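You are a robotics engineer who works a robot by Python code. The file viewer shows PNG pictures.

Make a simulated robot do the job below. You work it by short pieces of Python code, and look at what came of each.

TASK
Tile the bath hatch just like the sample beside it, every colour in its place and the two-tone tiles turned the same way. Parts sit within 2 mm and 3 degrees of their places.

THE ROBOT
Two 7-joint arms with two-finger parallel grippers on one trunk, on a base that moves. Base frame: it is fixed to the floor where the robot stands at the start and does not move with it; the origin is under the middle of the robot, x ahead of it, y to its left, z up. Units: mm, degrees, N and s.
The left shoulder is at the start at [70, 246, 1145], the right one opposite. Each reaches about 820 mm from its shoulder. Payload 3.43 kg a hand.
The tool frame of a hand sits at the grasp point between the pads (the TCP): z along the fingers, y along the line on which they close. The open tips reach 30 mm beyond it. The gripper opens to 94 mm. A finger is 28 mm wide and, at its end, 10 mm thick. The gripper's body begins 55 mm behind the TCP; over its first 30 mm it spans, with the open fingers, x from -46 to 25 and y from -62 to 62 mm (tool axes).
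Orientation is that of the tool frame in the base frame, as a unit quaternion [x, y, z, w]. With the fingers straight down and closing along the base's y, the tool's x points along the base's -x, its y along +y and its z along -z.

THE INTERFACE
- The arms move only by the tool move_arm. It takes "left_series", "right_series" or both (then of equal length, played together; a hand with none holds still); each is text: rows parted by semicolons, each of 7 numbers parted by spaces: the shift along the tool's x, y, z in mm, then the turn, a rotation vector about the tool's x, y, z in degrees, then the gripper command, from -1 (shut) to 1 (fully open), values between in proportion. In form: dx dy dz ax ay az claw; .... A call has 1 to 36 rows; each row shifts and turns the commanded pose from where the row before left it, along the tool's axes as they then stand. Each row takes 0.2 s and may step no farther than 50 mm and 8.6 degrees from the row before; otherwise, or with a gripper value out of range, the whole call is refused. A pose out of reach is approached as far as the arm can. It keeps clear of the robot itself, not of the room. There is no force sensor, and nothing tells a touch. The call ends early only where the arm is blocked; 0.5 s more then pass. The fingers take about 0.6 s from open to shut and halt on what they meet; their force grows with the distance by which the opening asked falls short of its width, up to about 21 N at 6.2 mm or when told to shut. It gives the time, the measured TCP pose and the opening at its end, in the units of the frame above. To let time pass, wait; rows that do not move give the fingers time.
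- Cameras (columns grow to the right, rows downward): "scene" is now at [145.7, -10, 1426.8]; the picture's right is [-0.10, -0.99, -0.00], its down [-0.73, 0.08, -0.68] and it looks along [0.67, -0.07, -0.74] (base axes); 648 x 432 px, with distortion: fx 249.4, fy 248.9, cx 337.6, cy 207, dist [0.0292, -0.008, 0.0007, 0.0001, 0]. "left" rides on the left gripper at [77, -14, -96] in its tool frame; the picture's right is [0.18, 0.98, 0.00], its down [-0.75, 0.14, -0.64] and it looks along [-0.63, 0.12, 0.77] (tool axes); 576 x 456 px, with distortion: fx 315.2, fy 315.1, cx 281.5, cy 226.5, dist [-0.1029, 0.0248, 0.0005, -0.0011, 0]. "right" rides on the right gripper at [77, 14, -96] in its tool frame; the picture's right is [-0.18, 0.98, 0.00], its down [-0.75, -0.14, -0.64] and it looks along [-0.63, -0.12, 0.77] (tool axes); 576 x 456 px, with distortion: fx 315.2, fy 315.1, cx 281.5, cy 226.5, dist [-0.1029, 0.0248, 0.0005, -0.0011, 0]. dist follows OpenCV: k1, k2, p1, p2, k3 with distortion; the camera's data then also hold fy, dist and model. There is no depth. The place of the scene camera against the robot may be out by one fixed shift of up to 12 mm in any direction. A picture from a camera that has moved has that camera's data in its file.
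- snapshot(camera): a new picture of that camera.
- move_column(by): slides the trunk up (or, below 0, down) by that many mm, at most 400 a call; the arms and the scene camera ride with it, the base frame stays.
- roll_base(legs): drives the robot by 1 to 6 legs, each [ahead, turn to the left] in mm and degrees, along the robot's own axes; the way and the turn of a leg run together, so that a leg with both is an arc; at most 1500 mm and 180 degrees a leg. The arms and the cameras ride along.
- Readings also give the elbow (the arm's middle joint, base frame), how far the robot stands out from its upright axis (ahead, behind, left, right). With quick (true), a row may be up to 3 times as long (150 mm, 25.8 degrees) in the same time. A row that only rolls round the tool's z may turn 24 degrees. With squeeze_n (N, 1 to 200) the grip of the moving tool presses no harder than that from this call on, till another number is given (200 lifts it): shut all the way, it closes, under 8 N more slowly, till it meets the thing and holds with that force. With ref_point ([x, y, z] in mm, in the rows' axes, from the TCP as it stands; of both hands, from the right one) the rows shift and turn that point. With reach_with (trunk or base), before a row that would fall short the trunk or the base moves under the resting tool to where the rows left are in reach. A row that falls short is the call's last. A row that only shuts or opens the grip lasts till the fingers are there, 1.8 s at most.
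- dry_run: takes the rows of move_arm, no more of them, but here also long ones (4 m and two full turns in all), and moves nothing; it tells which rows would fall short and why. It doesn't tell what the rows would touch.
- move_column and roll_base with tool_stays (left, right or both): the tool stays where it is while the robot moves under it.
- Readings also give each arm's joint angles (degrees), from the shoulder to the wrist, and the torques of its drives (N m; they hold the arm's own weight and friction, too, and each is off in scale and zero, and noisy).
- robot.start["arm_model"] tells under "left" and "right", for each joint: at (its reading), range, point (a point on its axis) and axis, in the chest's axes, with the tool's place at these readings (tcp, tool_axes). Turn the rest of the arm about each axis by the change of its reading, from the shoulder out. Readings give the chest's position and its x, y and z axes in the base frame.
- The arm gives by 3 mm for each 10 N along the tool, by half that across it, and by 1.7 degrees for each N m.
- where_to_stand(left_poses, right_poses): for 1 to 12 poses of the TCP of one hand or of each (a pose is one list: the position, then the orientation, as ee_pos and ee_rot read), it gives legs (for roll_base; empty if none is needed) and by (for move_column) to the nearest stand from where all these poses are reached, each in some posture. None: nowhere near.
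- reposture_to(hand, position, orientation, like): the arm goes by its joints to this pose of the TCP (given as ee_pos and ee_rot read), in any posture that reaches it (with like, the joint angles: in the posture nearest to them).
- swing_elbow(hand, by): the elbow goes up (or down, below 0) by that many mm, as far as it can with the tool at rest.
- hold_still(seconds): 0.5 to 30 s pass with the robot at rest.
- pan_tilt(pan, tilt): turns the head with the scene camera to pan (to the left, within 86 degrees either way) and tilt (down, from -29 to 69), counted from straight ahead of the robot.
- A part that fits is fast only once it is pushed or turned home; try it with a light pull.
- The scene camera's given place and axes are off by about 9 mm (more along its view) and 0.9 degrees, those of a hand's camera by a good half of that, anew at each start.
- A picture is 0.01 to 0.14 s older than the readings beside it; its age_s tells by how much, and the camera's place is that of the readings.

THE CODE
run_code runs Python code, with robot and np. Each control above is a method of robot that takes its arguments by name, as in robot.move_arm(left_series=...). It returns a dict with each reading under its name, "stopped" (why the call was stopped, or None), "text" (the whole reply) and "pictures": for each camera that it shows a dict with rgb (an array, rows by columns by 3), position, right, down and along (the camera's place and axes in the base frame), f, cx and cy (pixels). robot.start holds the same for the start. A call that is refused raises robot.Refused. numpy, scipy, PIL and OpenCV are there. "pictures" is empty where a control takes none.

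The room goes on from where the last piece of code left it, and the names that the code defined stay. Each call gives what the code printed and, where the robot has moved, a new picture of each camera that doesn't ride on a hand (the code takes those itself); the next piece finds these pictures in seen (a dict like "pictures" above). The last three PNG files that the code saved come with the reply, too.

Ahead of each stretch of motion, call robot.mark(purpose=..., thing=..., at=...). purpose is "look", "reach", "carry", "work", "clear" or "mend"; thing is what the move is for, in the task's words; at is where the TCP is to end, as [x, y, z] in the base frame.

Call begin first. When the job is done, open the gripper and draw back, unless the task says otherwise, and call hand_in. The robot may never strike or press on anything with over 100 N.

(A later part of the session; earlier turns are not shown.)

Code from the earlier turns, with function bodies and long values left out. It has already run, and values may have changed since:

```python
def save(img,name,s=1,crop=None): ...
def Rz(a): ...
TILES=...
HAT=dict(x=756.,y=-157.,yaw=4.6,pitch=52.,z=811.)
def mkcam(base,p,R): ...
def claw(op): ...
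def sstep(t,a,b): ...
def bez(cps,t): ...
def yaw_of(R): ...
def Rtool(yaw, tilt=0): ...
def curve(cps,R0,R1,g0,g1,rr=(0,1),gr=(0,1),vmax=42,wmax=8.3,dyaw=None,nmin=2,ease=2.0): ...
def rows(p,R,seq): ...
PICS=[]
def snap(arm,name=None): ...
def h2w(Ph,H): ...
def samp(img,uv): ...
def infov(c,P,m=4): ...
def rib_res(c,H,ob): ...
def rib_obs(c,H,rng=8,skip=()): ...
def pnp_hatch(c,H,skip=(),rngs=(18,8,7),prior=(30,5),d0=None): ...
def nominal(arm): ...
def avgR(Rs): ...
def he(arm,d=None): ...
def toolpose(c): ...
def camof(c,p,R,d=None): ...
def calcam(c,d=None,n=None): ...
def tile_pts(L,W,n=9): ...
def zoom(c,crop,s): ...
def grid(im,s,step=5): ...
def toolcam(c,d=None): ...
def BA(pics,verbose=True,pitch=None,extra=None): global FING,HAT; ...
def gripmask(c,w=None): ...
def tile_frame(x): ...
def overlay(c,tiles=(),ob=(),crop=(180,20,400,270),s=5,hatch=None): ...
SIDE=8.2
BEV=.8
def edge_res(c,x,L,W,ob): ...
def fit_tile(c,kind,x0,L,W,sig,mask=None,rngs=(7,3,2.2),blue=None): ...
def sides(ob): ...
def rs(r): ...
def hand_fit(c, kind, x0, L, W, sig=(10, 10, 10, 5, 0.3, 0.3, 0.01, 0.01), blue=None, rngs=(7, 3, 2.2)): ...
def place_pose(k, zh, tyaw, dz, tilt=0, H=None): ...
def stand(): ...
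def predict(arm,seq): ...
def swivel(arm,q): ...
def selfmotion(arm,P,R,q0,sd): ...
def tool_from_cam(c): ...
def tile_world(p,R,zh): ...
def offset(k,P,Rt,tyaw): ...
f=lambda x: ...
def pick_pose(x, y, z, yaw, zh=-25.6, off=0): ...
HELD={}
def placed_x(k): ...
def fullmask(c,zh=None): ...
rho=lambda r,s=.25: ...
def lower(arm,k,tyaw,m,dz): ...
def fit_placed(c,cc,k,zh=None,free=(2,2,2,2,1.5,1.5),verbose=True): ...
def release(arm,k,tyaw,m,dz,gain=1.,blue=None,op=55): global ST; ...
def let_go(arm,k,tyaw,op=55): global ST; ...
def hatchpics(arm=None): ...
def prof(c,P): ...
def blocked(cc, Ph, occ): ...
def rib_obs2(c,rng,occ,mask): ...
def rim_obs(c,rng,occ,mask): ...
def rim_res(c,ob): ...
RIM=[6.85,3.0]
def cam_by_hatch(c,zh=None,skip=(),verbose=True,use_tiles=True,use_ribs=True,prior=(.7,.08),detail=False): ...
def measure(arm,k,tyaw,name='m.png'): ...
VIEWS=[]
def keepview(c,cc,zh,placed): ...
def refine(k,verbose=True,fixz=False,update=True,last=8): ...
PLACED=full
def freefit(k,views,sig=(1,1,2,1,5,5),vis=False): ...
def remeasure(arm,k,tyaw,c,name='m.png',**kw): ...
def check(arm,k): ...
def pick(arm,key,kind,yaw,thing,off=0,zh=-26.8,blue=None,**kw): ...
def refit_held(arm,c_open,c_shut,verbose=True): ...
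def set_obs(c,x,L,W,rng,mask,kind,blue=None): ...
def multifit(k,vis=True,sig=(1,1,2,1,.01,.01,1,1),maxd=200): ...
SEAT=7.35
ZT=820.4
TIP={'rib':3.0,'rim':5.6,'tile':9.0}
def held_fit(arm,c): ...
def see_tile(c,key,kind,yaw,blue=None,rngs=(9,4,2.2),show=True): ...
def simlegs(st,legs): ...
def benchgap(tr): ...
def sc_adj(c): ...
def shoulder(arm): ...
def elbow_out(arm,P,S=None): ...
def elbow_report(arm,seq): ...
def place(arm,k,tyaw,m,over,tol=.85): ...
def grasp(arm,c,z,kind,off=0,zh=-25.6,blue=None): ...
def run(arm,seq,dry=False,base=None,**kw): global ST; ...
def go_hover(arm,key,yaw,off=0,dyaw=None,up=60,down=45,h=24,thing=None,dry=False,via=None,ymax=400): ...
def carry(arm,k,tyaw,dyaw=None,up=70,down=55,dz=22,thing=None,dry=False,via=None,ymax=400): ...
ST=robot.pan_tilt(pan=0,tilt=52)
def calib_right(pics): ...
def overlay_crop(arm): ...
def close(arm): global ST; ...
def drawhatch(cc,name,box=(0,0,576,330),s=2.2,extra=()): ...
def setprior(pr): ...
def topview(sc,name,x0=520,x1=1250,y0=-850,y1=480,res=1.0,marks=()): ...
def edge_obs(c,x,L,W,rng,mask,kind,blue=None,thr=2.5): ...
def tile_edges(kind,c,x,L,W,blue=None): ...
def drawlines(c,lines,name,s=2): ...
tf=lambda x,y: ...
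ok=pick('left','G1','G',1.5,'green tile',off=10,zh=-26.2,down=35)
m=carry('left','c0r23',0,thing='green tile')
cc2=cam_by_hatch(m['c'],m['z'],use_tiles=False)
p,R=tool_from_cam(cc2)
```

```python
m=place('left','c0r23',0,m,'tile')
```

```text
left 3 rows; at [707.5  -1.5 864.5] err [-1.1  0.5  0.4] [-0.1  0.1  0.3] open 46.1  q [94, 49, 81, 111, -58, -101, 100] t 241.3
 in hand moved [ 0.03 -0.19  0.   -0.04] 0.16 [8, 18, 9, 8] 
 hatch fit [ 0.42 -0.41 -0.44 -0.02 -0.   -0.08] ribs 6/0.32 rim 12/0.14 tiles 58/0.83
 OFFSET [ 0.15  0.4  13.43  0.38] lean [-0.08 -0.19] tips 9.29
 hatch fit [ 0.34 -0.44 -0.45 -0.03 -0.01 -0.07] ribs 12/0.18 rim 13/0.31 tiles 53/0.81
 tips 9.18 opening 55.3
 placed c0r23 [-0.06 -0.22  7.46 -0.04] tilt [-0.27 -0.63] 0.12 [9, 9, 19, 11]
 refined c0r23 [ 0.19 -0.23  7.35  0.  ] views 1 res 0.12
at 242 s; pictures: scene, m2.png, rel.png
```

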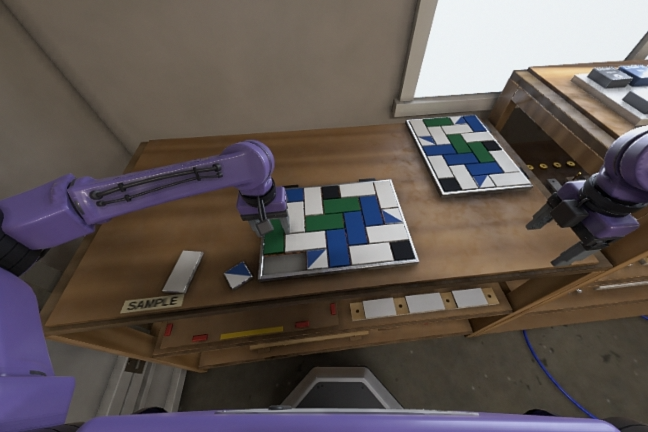

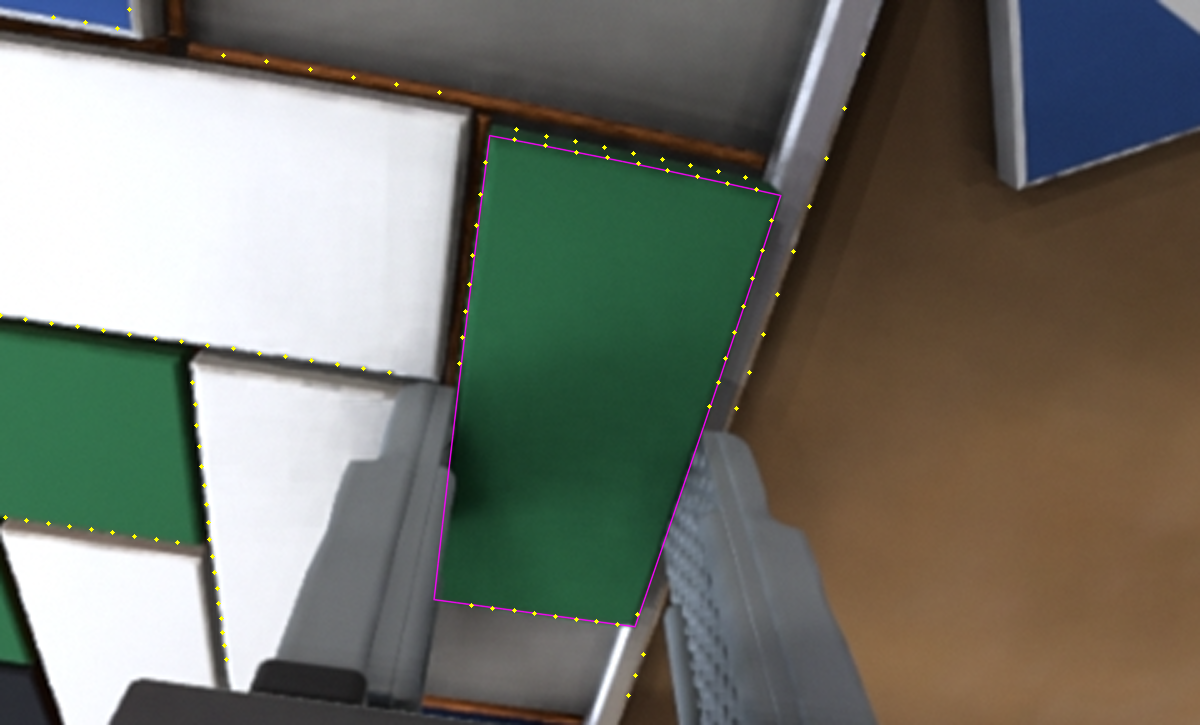

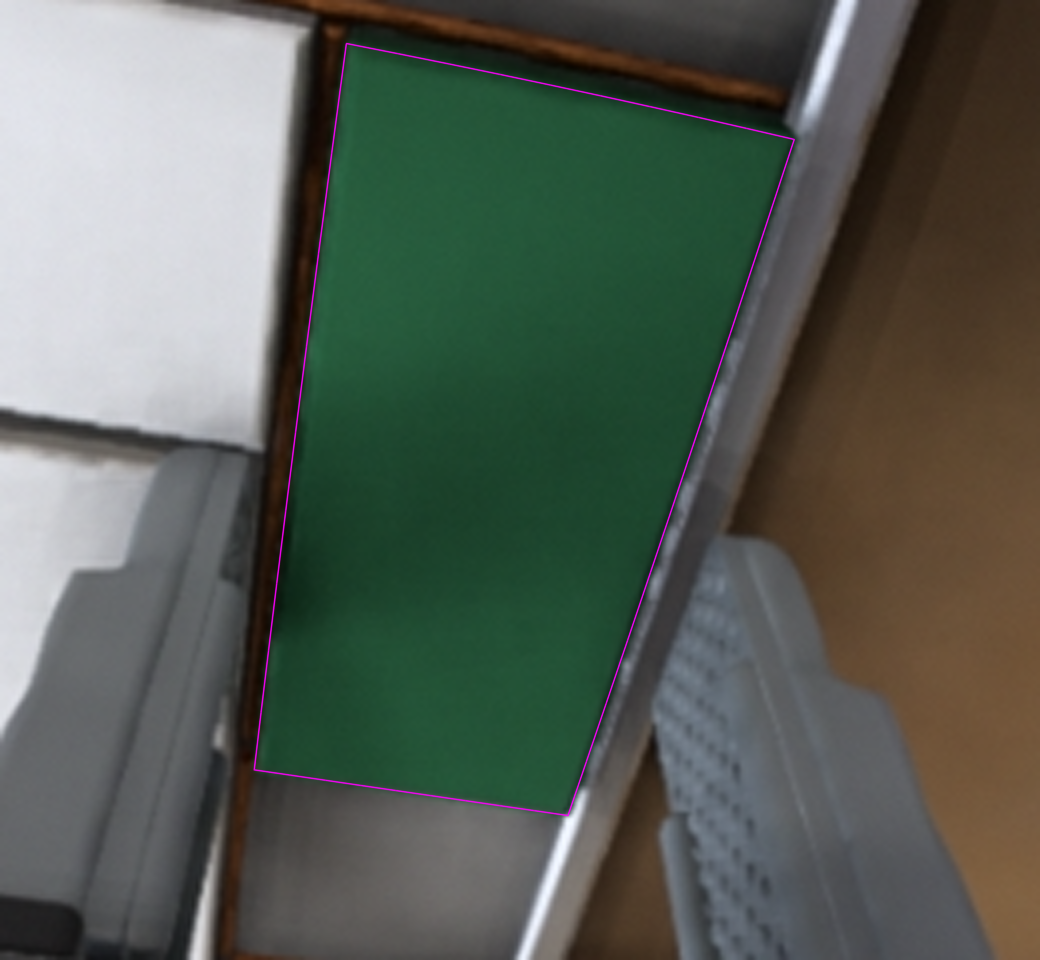

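```python
v=VIEWS[-1]; cc=v['cc']; print(v['c']['name'])
z,ob,r_=fit_tile(cc,'T',[602.6,70,ZT,34.6,0,0],46.35,46.35,[30,30,.12,10,.01,.01,.01,.01],gripmask(v['c']),(7,3,2),(1,-1)); print(z.round(2),rs(r_),sides(ob))
save(overlay(cc,[z],ob,(376,0,576,150),4),'hover.png')
print(RIM)
def hatch_gap(P):
    q=Rz(-HAT['yaw'])@(np.r_[P[:2],0]-[HAT['x'],HAT['y'],0]); a=np.abs(q[:2])-[2.5*HAT['pitch']+RIM[0],3.5*HAT['pitch']+RIM[0]]
    return np.linalg.norm(np.maximum(a,0))+min(a.max(),0)
for yaw in (z[3],z[3]-90):
    print(yaw,min(hatch_gap(z[:3]+Rz(yaw)@[a,s*b,0]) for a in np.linspace(-14,14,8) for s in (1,-1) for b in (30,42)))
TILES['T1']=(z[0],z[1],z[3])
go_hover('left','T1',z[3],dry=True); go_hover('left','T1',z[3]-90,dry=True)
```

```text
released c0r23
[604.74  69.9  820.48  36.15  -0.     0.    46.35  46.35] 0.13 [8, 0, 0, 6]
[6.85, 3.0]
36.14656567552911 4.19170784649711
-53.85343432447089 15.646848096642302
 worst elbow [ 437.  361. 1072.] wrist distance 291..404
8 every row is in reach
 worst elbow [ 437.  361. 1072.] wrist distance 291..404
11 every row is in reach
at 242 s; pictures: scene, hover.png
```

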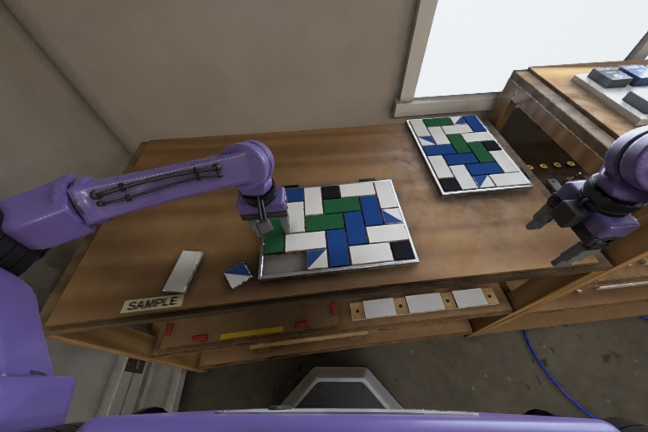

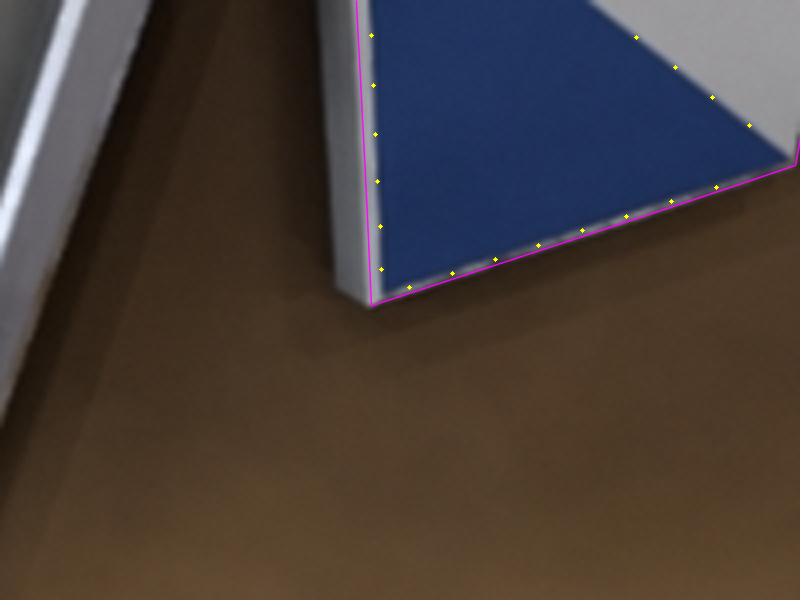

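```python
ok=pick('left','T1','T',-53.85,'two-tone tile',zh=-26.2,blue=(1,1),up=50); print(ok)
```

```text
worst elbow [ 437.  361. 1072.] wrist distance 291..404
left 10 rows; at [606.6  71.7 869.9] err [ 1.9  1.8 -0.1] [ 0.1  0.2 -0.2] open 64.0  q [89, 74, 87, 136, -58, -106, 45] t 244.6
 tile [605.09  69.54 820.32 -53.78   0.     0.    46.28  46.39] 0.33 [8, 8, 8, 8] z by size 818.57
left 4 rows; at [604.2  69.4 847.5] err [-0.9 -0.1  1. ] [ 0.1 -0.2  0.1] open 59.8  q [87, 73, 85, 136, -64, -103, 44] t 245.9
 open [  1.28   0.49 -28.62  -0.35   0.25   0.05  46.35  46.35] 0.62 [8, 8, 8, 8]
NOT CLOSING
False
at 246 s; pictures: scene, hover.png, grip.png
```

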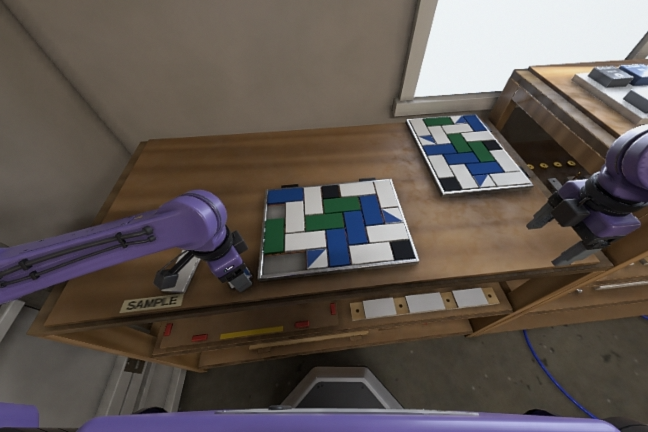

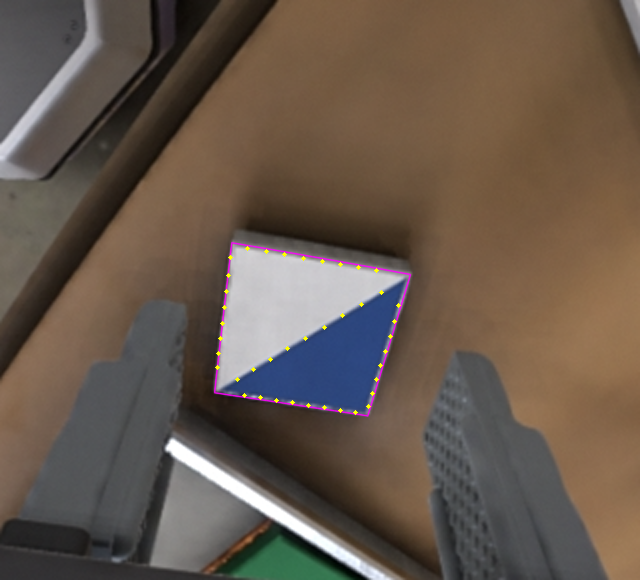

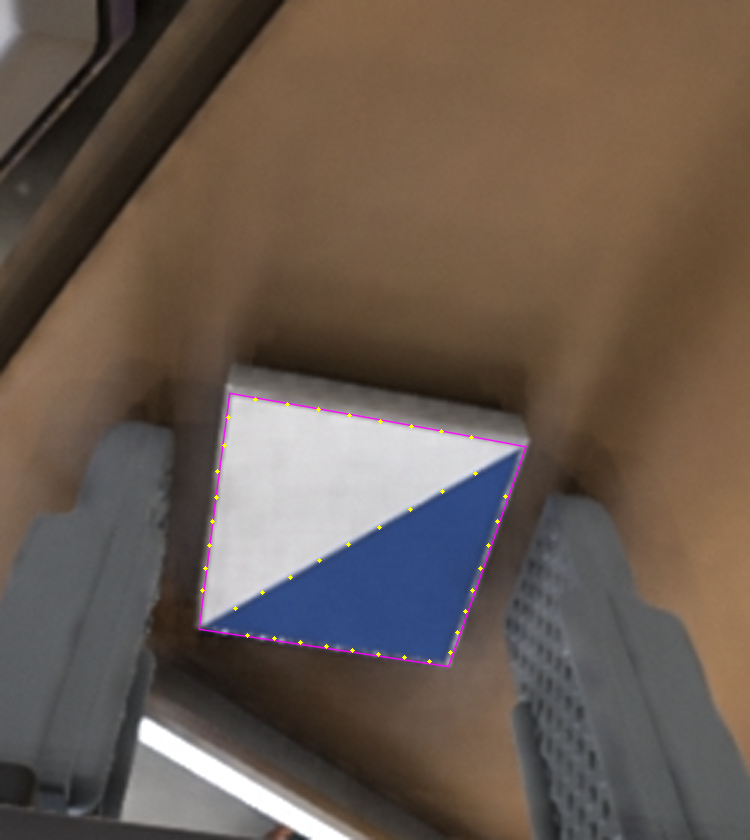

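```python
INNER=[True]
_tile_edges2=tile_edges
def tile_edges(kind,c,x,L,W,blue=None):
    E=_tile_edges2(kind,c,x,L,W,blue)
    if INNER[0] and kind=='T':
        return [(fr,(-n*1.0+[0,0,BEV]) if ch=='W' else off,n,ch,mode) for fr,off,n,ch,mode in E]
    return E
c1=PICS[-1]
for inner in (False,True):
    INNER[0]=inner
    z1,ob,r_,ch=hand_fit(c1,'T',[0,0,-27,0,0,0],46.35,46.35,sig=(10,10,3,5,.15,.15,.01,.01),blue=(1,1),rngs=(3,2,2)); print(inner,z1.round(2),rs(r_),sides(ob), 'by bench',ZT-toolpose(c1)[0][2])
    ns=sorted({tuple(np.round(o[1][:2],1)) for o in ob}); print([([float(u) for u in n],round(float(np.median([v for v,o in zip(r_,ob) if tuple(np.round(o[1][:2],1))==n])),2)) for n in ns])
print(BEV,SIDE)
save(overlay(ch,[z1],ob,(230,110,370,250),7),'grip.png')
```

```text
False [  1.29   0.49 -28.63  -0.35   0.25   0.05  46.35  46.35] 0.62 [8, 8, 8, 8] by bench -27.20052668853066
[([-1.0, 0.0], 0.34), ([-0.7, -0.7], -1.1), ([0.0, -1.0], -0.14), ([0.0, 1.0], -0.51), ([1.0, 0.0], 0.03)]
True [ -1.57  -0.3  -25.15  -0.49   0.13  -0.1   46.35  46.35] 0.12 [8, 8, 8, 8] by bench -27.20052668853066
[([-1.0, 0.0], 0.05), ([-0.7, -0.7], 0.06), ([0.0, -1.0], -0.19), ([0.0, 1.0], -0.05), ([1.0, 0.0], 0.09)]
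0.8 8.2
at 246 s; pictures: grip.png
```

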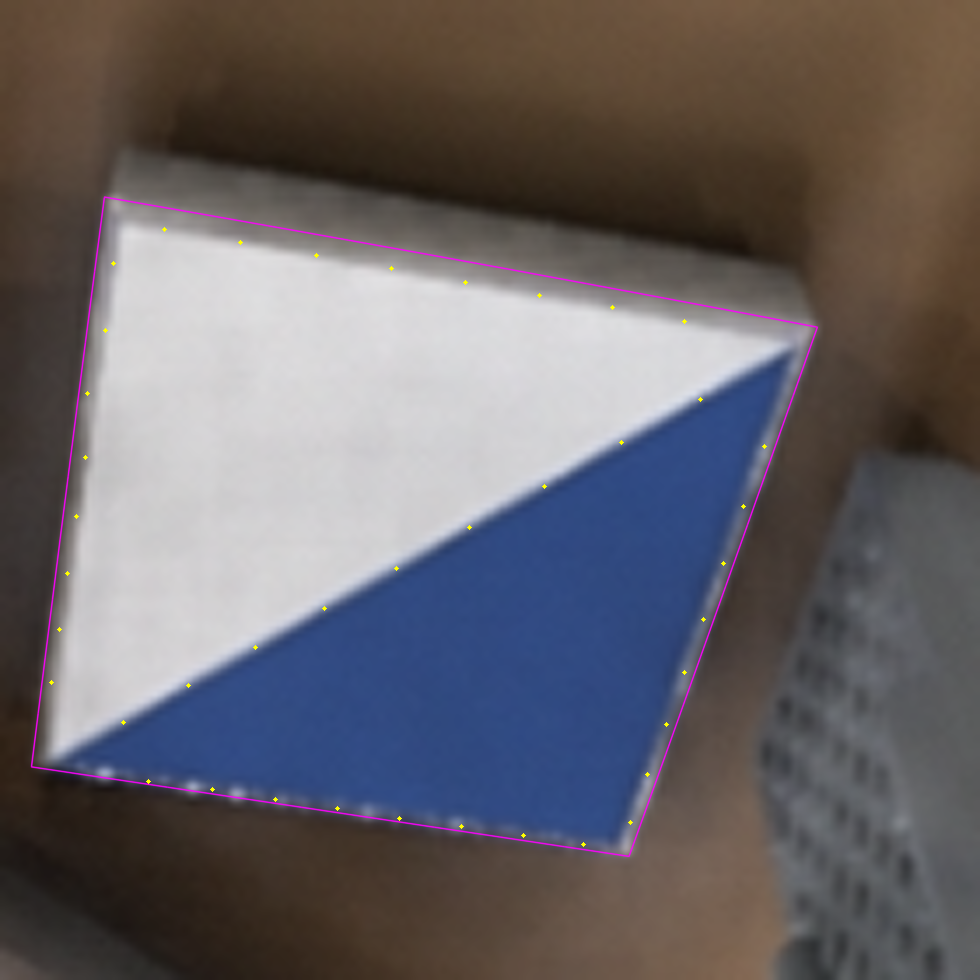

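```python
HELD['left']['open']=z1
ok=close('left'); print(ok)
h=HELD['left']; z2,ob,r_,ch=hand_fit(PICS[-1],'T',[-.5,-.1,-26.4,0,0,0],46.35,46.35,sig=(10,.15,.02,.3,.02,.01,.3,.3),blue=(1,1),rngs=(2.5,2)); print(z2.round(2),rs(r_),sides(ob)); h['z']=z2
save(overlay(ch,[z2],ob,(200,90,390,260),5),'grip.png')
```

```text
depth open -25.24 by bench -27.08 -> held [ -1.     0.02 -25.66  -0.1   -0.     0.    46.37  46.4 ] 0.15 [8, 8, 0, 1]
 opening 45.7
True
[ -0.47   0.01 -26.4   -0.15  -0.    -0.    46.72  46.58] 0.1 [8, 8, 0, 1]
at 247 s; pictures: scene, grip.png
```

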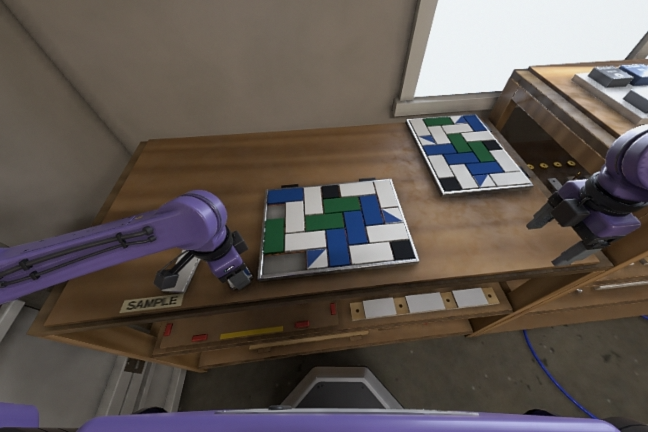

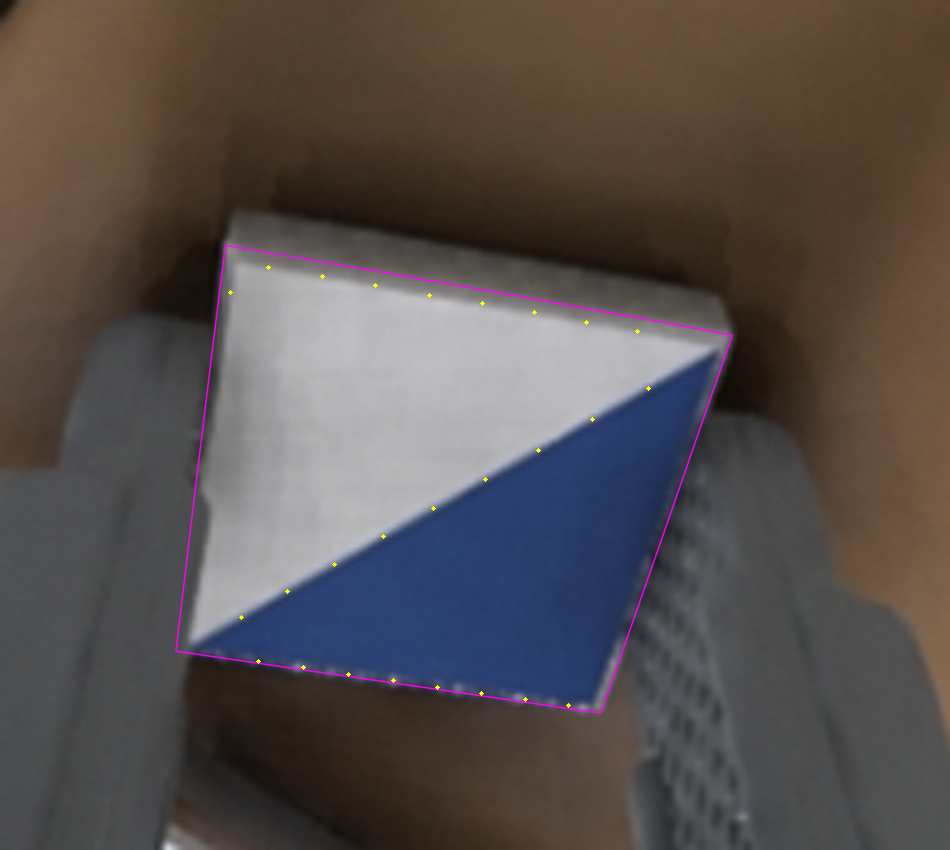

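```python
m=carry('left','r1c0',-90,thing='two-tone tile')
cc=cam_by_hatch(m['c'],m['z'],detail=True)
c0=calcam(m['c']); c0['arm']='left'; p0,R0=tool_from_cam(c0); print('kin only',offset('r1c0',*tile_world(p0,R0,m['z']),-90))
drawhatch(cc,'h.png')
```

```text
worst elbow [ 439.  361. 1067.] wrist distance 291..466
left 8 rows; at [772.7   2.7 875.1] err [0.7 0.6 1.6] [ 0.2 -0.1  0.3] open 45.7  q [85, 42, 94, 95, -57, -111, 6] t 248.8
 in hand moved [-0.21  0.13  0.    0.01] 0.23 [8, 8, 0, 1] 
 hatch fit [-0.12 -0.39 -0.55  0.01 -0.01 -0.03] ribs 4/0.15 rim 3/0.07 tiles 64/0.36
 OFFSET [ 0.22  0.13 23.09  0.27] lean [0.06 0.14] tips 19.49
 hatch fit [-0.12 -0.39 -0.55  0.01 -0.01 -0.03] ribs 4/0.15 rim 3/0.07 tiles 64/0.36
    r0c01 [([0.0, 1.0], -0.18), ([1.0, 0.0], -0.49)]
    c1r12 [([-1.0, 0.0], 0.24), ([0.0, -1.0], -0.47), ([1.0, 0.0], -0.12)]
    r3c12 [([0.0, -1.0], 0.1)]
    c0r23 [([-1.0, 0.0], -0.39), ([0.0, -1.0], 0.22)]
kin only [ 0.41  0.5  23.65  0.25]
at 249 s; pictures: scene, m.png, h.png
```

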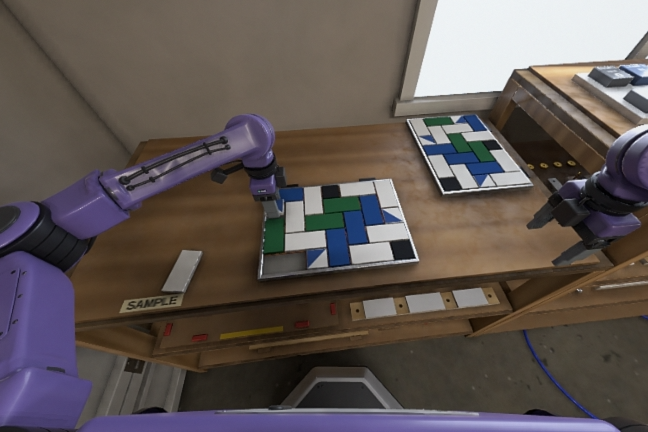

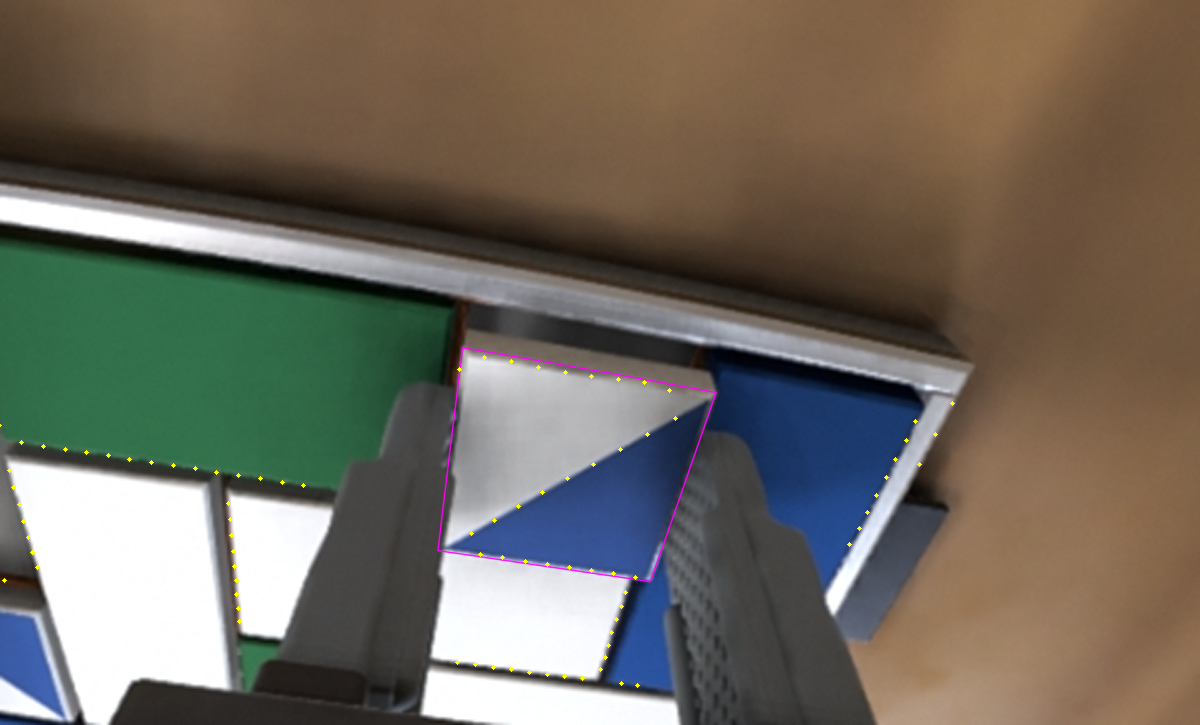

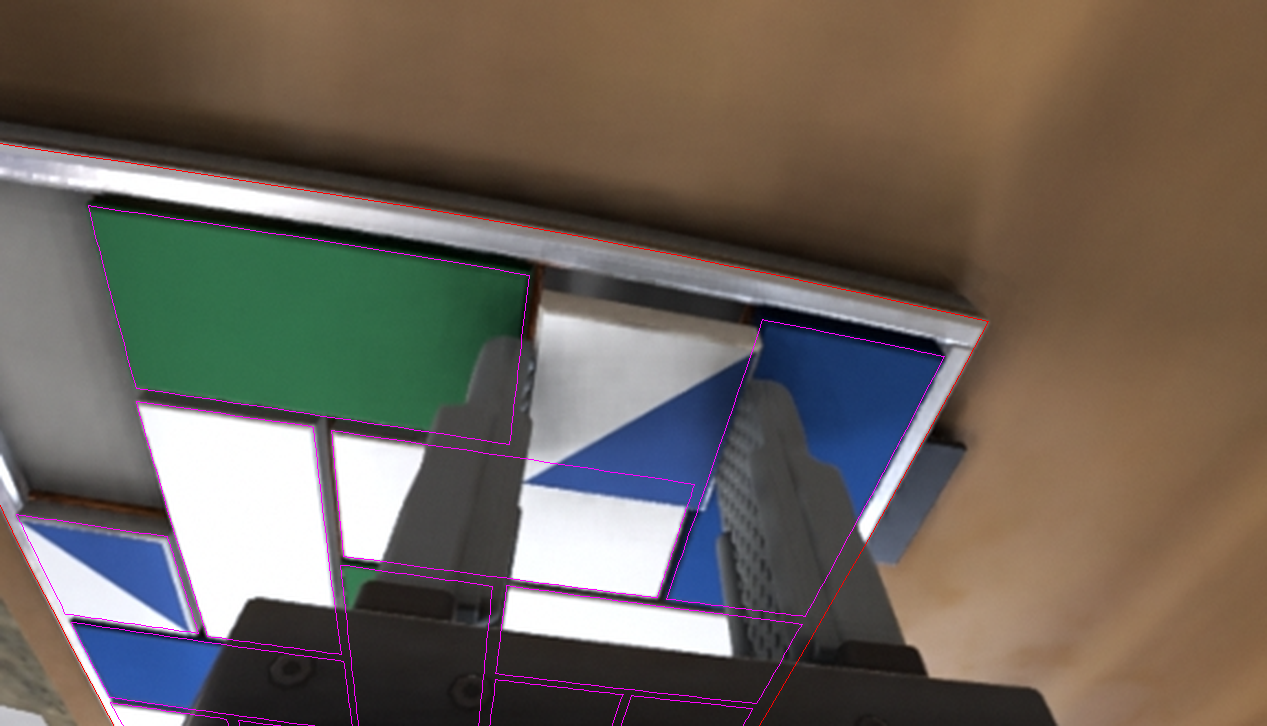

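```python
m=place('left','r1c0',-90,m,'tile')
```

```text
left 3 rows; at [773.4   1.7 864.2] err [ 1.4 -0.4  0.1] [ 0.1 -0.1 -0.1] open 45.7  q [84, 42, 94, 95, -59, -110, 5] t 249.8
 in hand moved [-0.21  0.14  0.    0.05] 0.23 [8, 8, 0, 1] 
 hatch fit [-0.15 -0.65  0.13 -0.04 -0.02  0.  ] ribs 4/0.03 rim 3/0.27 tiles 54/0.27
 OFFSET [ 0.55 -0.16 12.63 -0.19] lean [0.1  0.02] tips 9.03
 hatch fit [-0.7  -0.45 -0.8   0.   -0.05  0.01] ribs 2/0.06 rim 3/0.16 tiles 47/0.84
 tips 8.52 opening 54.8
 placed r1c0 [ 0.34  0.35  8.66 -0.47] tilt [-0.1  -0.16] 0.18 [8, 8, 8, 7]
 refined r1c0 [ 0.49 -0.4   7.35 -0.13] views 1 res 0.53
at 250 s; pictures: scene, m2.png, rel.png
```

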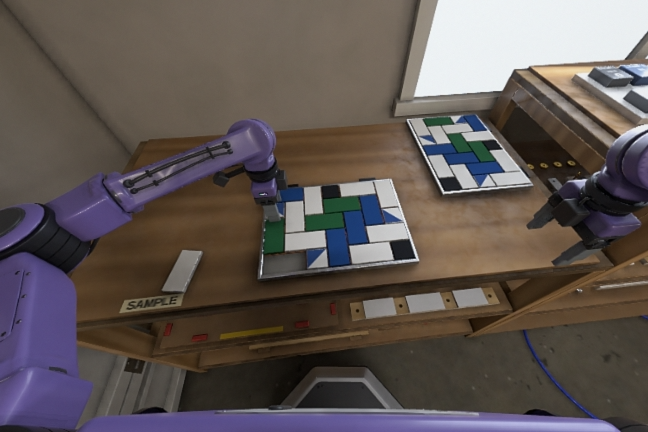

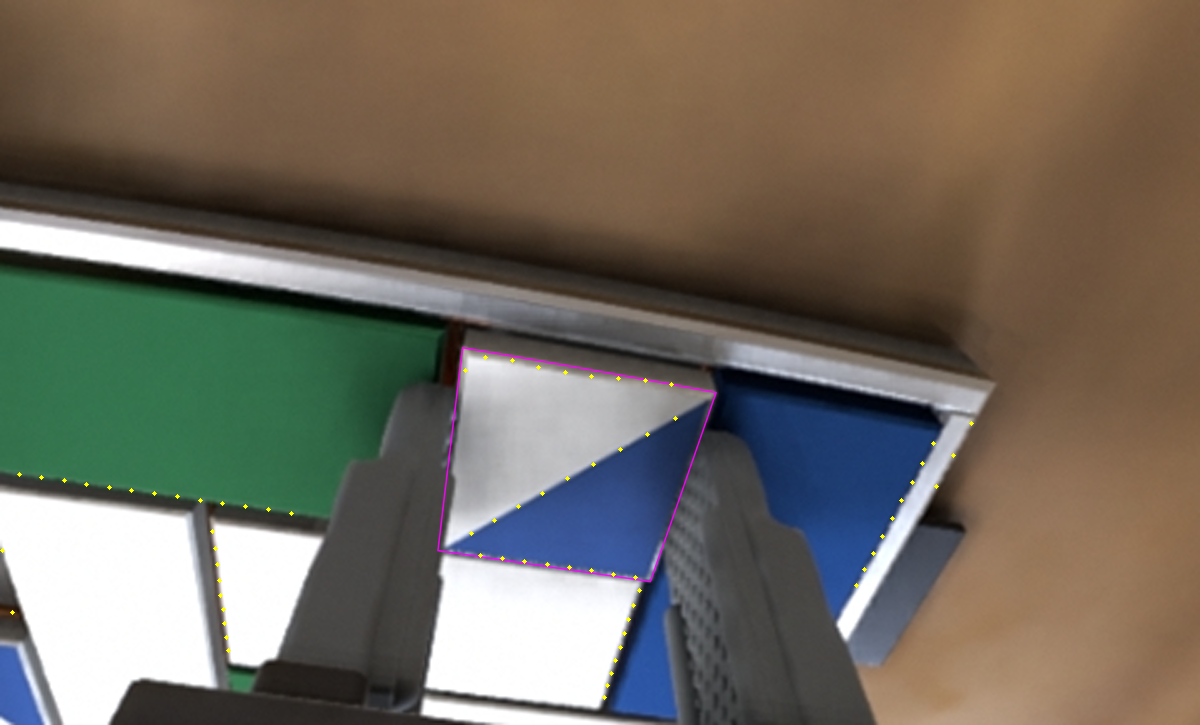

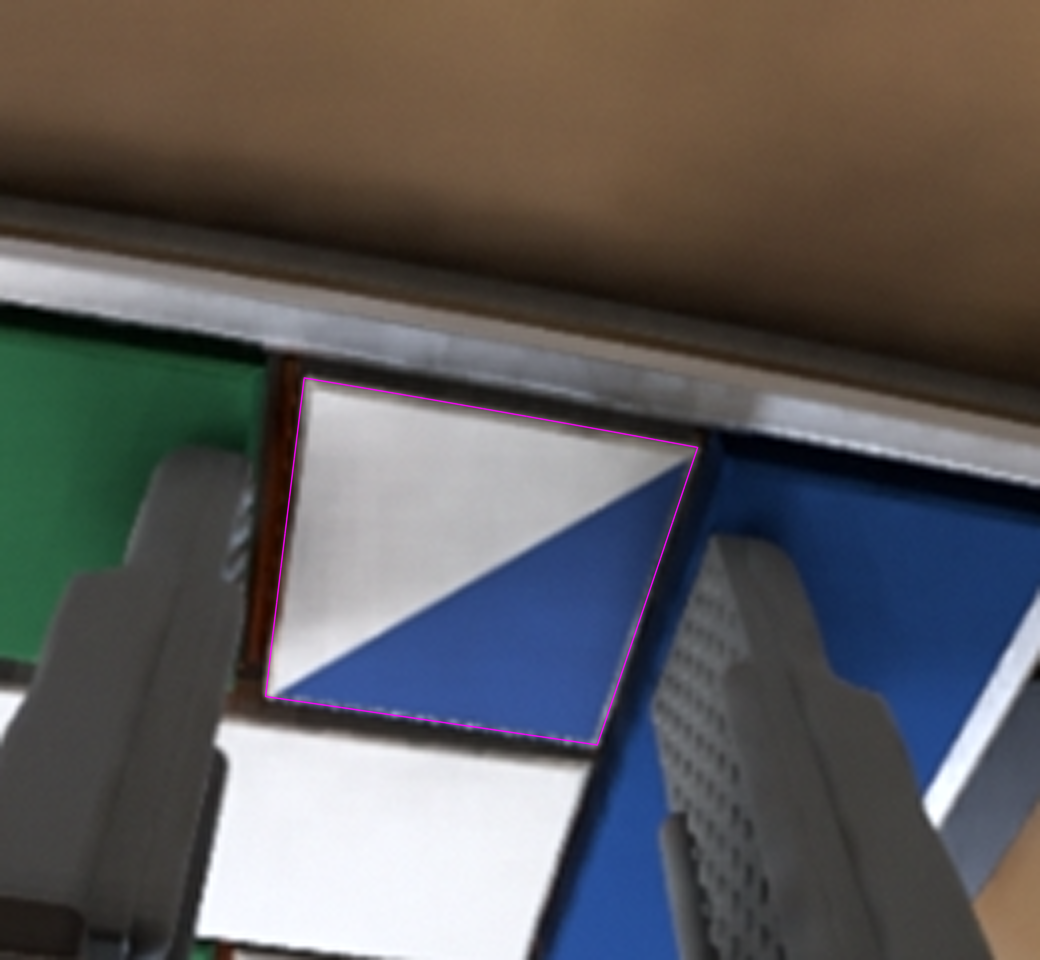

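```python
INNER[0]=False
ca,cb=PICS[-2],PICS[-1]; print(ca['name'],cb['name'])
cca=cam_by_hatch(ca,HELD['left']['z'],skip=('r1c0',),detail=True); ccb=cam_by_hatch(cb,None,skip=('r1c0',),detail=True)
drawhatch(cca,'a.png',box=(0,60,576,330)); drawhatch(ccb,'b.png',box=(0,60,576,330))
```

```text
over r1c0 released r1c0
 hatch fit [-0.15 -0.65  0.13 -0.04 -0.02  0.  ] ribs 4/0.03 rim 3/0.27 tiles 54/0.27
    r0c01 [([0.0, 1.0], -0.31)]
    c1r12 [([-1.0, 0.0], 0.12), ([1.0, 0.0], -0.05)]
    r3c12 [([0.0, -1.0], 0.26)]
    c0r23 [([-1.0, 0.0], -0.26), ([0.0, -1.0], 0.16)]
 hatch fit [-0.7  -0.45 -0.8   0.   -0.05  0.01] ribs 2/0.06 rim 3/0.16 tiles 47/0.84
    r0c01 [([0.0, 1.0], -1.02)]
    c1r12 [([-1.0, 0.0], 0.57), ([0.0, -1.0], -0.77), ([1.0, 0.0], -0.19)]
    r3c12 [([0.0, -1.0], 0.88)]
    c0r23 [([-1.0, 0.0], -0.91), ([0.0, -1.0], 0.1)]
at 250 s; pictures: a.png, b.png
```

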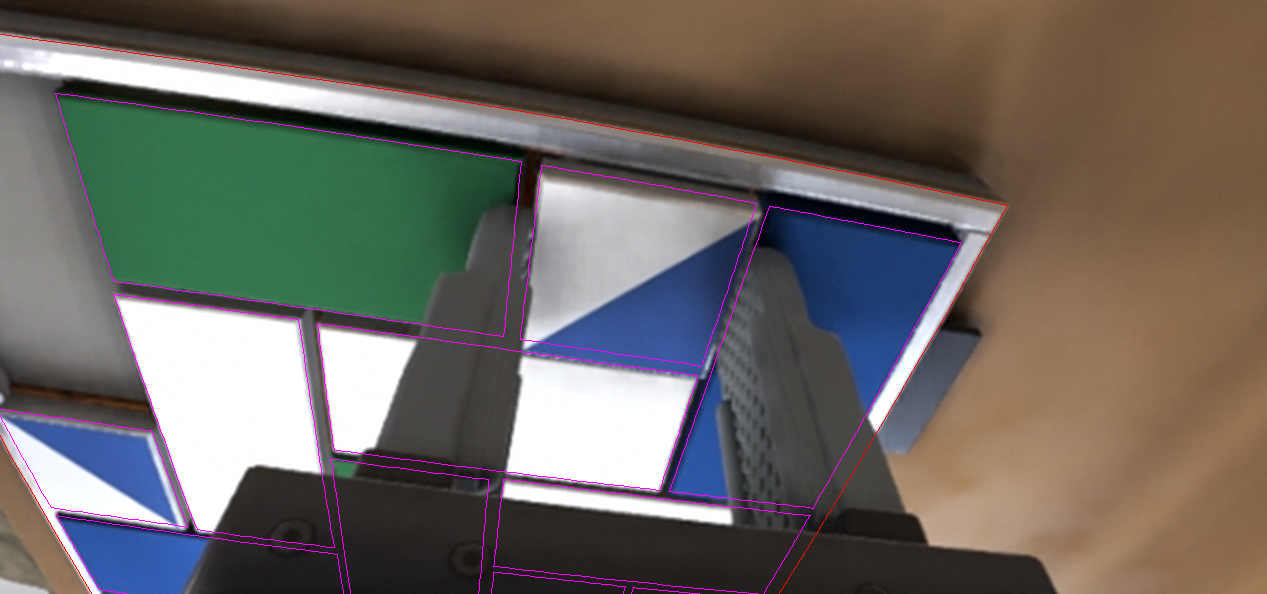

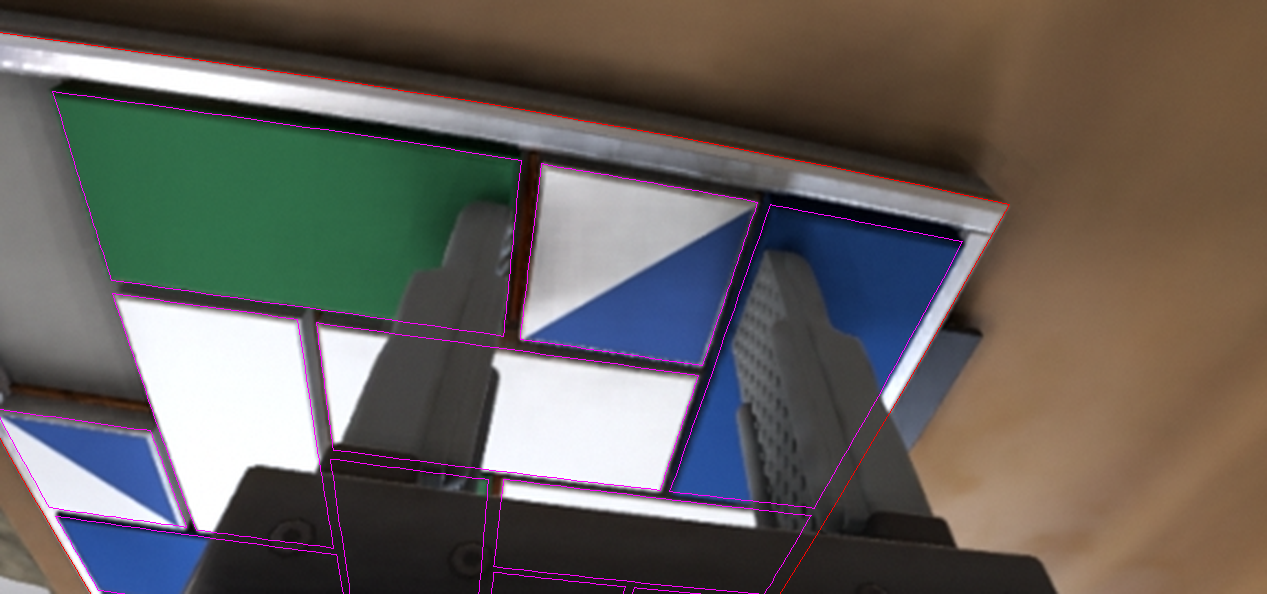

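```python
ccb=cam_by_hatch(cb,None,skip=('r1c0','c0r23','r0c01'),detail=True,prior=(.7,.1))
print('cam shift against before',(ccb['position']-cca['position']).round(2))
keepview(cb,ccb,None,PLACED)
for v in VIEWS[:-1]: v['placed']-= {'c0r23','r0c01'}
for k in ['c0r23','r0c01','r1c0']:
    INNER[0]=(k=='r1c0')
    print(k,'before',PLACED[k]['e']); x=freefit(k,VIEWS[-1:],sig=(1,1,.3 if k!='r1c0' else .5,.5,1,1),vis=(k=='r1c0')); e=offset(k,*tile_frame(x),PLACED[k]['tyaw']); PLACED[k]['e']=np.r_[e[:2],SEAT,e[3]]
INNER[0]=False
drawhatch(ccb,'b.png',box=(0,60,576,330))
TIP['tile']=9.7
go_hover('left','W5',-7.4,dry=True)
```

```text
hatch fit [-0.83  0.1  -0.35  0.03 -0.06 -0.01] ribs 1/0.07 rim 3/0.11 tiles 20/0.20
    c1r12 [([-1.0, 0.0], 0.04), ([0.0, -1.0], -0.61), ([1.0, 0.0], -0.16)]
    r3c12 [([0.0, -1.0], 0.14)]
cam shift against before [ 0.    0.07 -0.1 ]
c0r23 before [ 0.19 -0.23  7.35  0.  ]
c0r23 [-0.62  0.1   7.38 -0.1 ] tilt [0.19 0.14] +- [0.47 0.39 0.29 0.41 0.64 0.75] 0.07
r0c01 before [-0.25 -0.31  7.35  0.04]
r0c01 [ 0.32 -0.31  7.38 -0.07] tilt [0.3  0.15] +- [0.49 1.   0.3  0.47 0.89 0.97] 0.06
r1c0 before [ 0.49 -0.4   7.35 -0.13]
r1c0 [ 0.38  0.16  7.73 -0.25] tilt [-0.61  0.38] +- [0.16 0.28 0.42 0.37 0.57 0.77] 0.37
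 worst elbow [ 347.  386. 1070.] wrist distance 322..466
13 every row is in reach
at 250 s; pictures: scene, b.png
```

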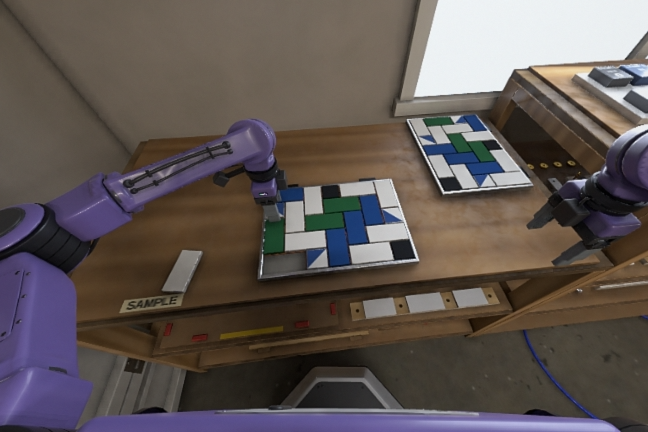

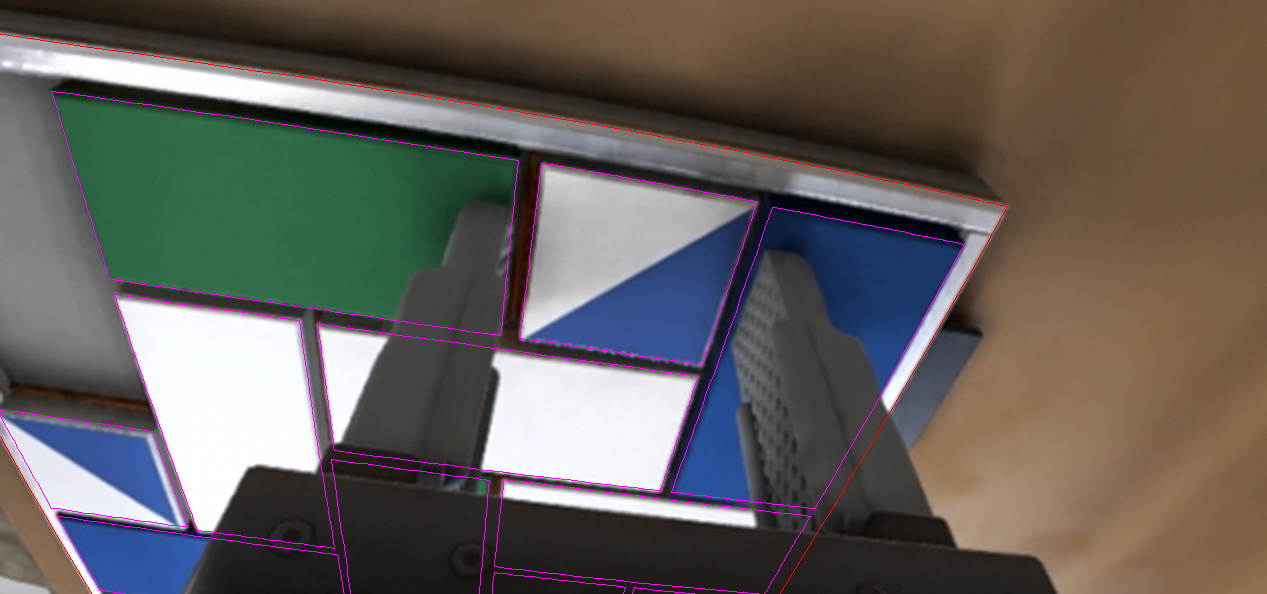

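```python
ok=pick('left','W5','W',-7.4,'white tile',zh=-26.2); print(ok)
```

```text
worst elbow [ 347.  386. 1070.] wrist distance 322..466
left 13 rows; at [622.9 193.5 870.3] err [ 0.2 -0.3  0.3] [-0.5 -0.1 -0.1] open 63.5  q [97, 92, 80, 130, -58, -106, 66] t 253.5
 tile [621.76 195.09 820.6   -6.71  -0.    -0.    96.22  46.23] 0.15 [9, 9, 19, 19] z by size 820.84
left 4 rows; at [619.9 194.5 845.1] err [-1.9 -0.6 -1.7] [ 0.2 -0.  -0.2] open 59.4  q [95, 92, 78, 130, -63, -102, 65] t 254.8
 open [  0.76  -0.65 -25.55   0.17  -0.12  -0.18  96.2   46.2 ] 0.25 [9, 9, 19, 19]
 depth open -25.49 by bench -24.84 -> held [  1.01   0.01 -24.8   -0.07   0.    -0.    96.2   46.31] 0.35 [8, 9, 8, 5]
 opening 45.8
True
at 255 s; pictures: scene, hover.png, grip.png
```

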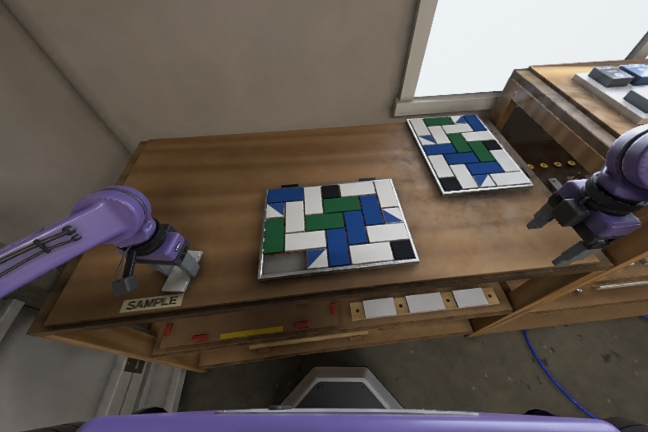

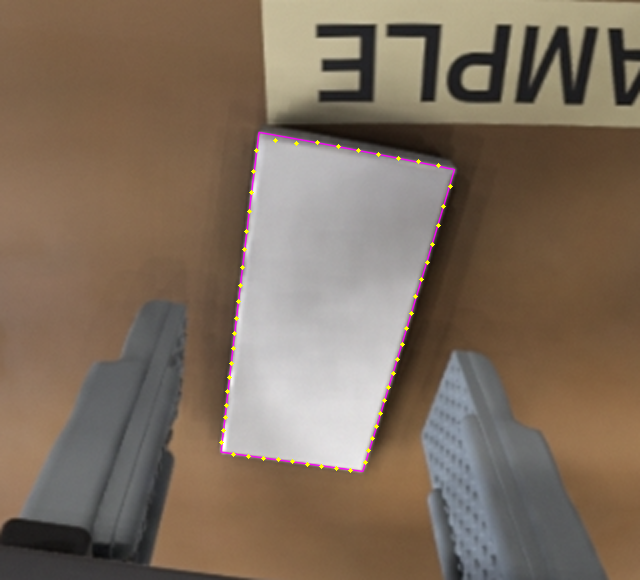

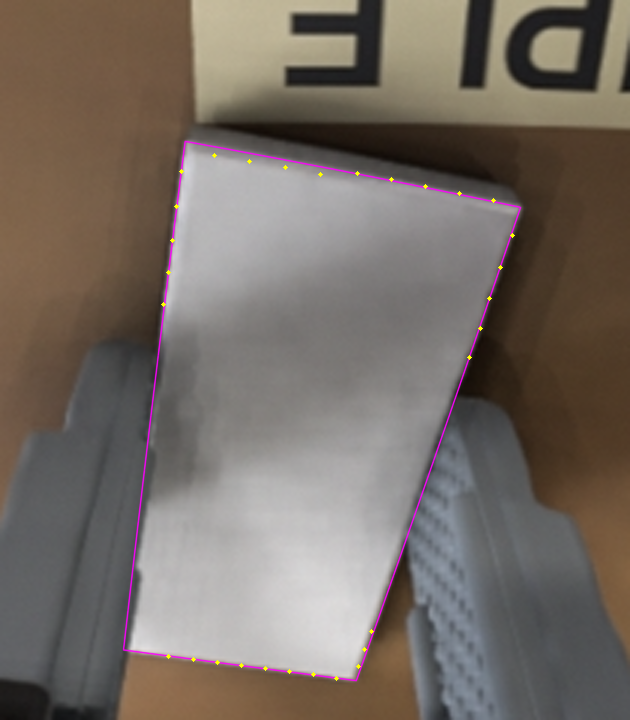

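```python
TIP['tile']=9.2
h=HELD['left']; h['z'][0]-=.15
m=carry('left','r4c01',-90,thing='white tile',dz=24)
cc=cam_by_hatch(m['c'],m['z'],detail=True)
c0=calcam(m['c']); c0['arm']='left'; p0,R0=tool_from_cam(c0); print('kin only',offset('r4c01',*tile_world(p0,R0,m['z']),-90))
drawhatch(cc,'h.png')
```

```text
worst elbow [ 346.  388. 1064.] wrist distance 307..335
left 13 rows; at [624.  -32.3 872.7] err [-0.3 -0.2 -1.3] [ 0.1 -0.1  0.2] open 45.8  q [87, 50, 90, 127, -58, -109, 29] t 258.7
 in hand moved [ 1.11  0.14 -0.01 -0.28] 1.02 [8, 9, 6, 5] SLIP?
 hatch fit [ 0.78 -0.56 -0.39 -0.02  0.02  0.01] ribs 0 rim 5/0.10 tiles 40/0.43
 OFFSET [ 0.71 -0.3  23.09  0.2 ] lean [0.09 0.08] tips 17.89
 hatch fit [ 0.78 -0.56 -0.39 -0.02  0.02  0.01] ribs 0 rim 5/0.10 tiles 40/0.43
    r4c2 [([-0.7, 0.7], -0.81), ([0.0, -1.0], 0.6)]
    r3c12 [([0.0, 1.0], -0.42)]
    c0r23 [([0.0, -1.0], 0.34), ([1.0, 0.0], -0.06)]
    r1c0 [([-0.7, -0.7], 0.29), ([1.0, 0.0], -0.17)]
kin only [-0.09  0.36 23.44  0.19]
at 259 s; pictures: scene, m.png, h.png
```

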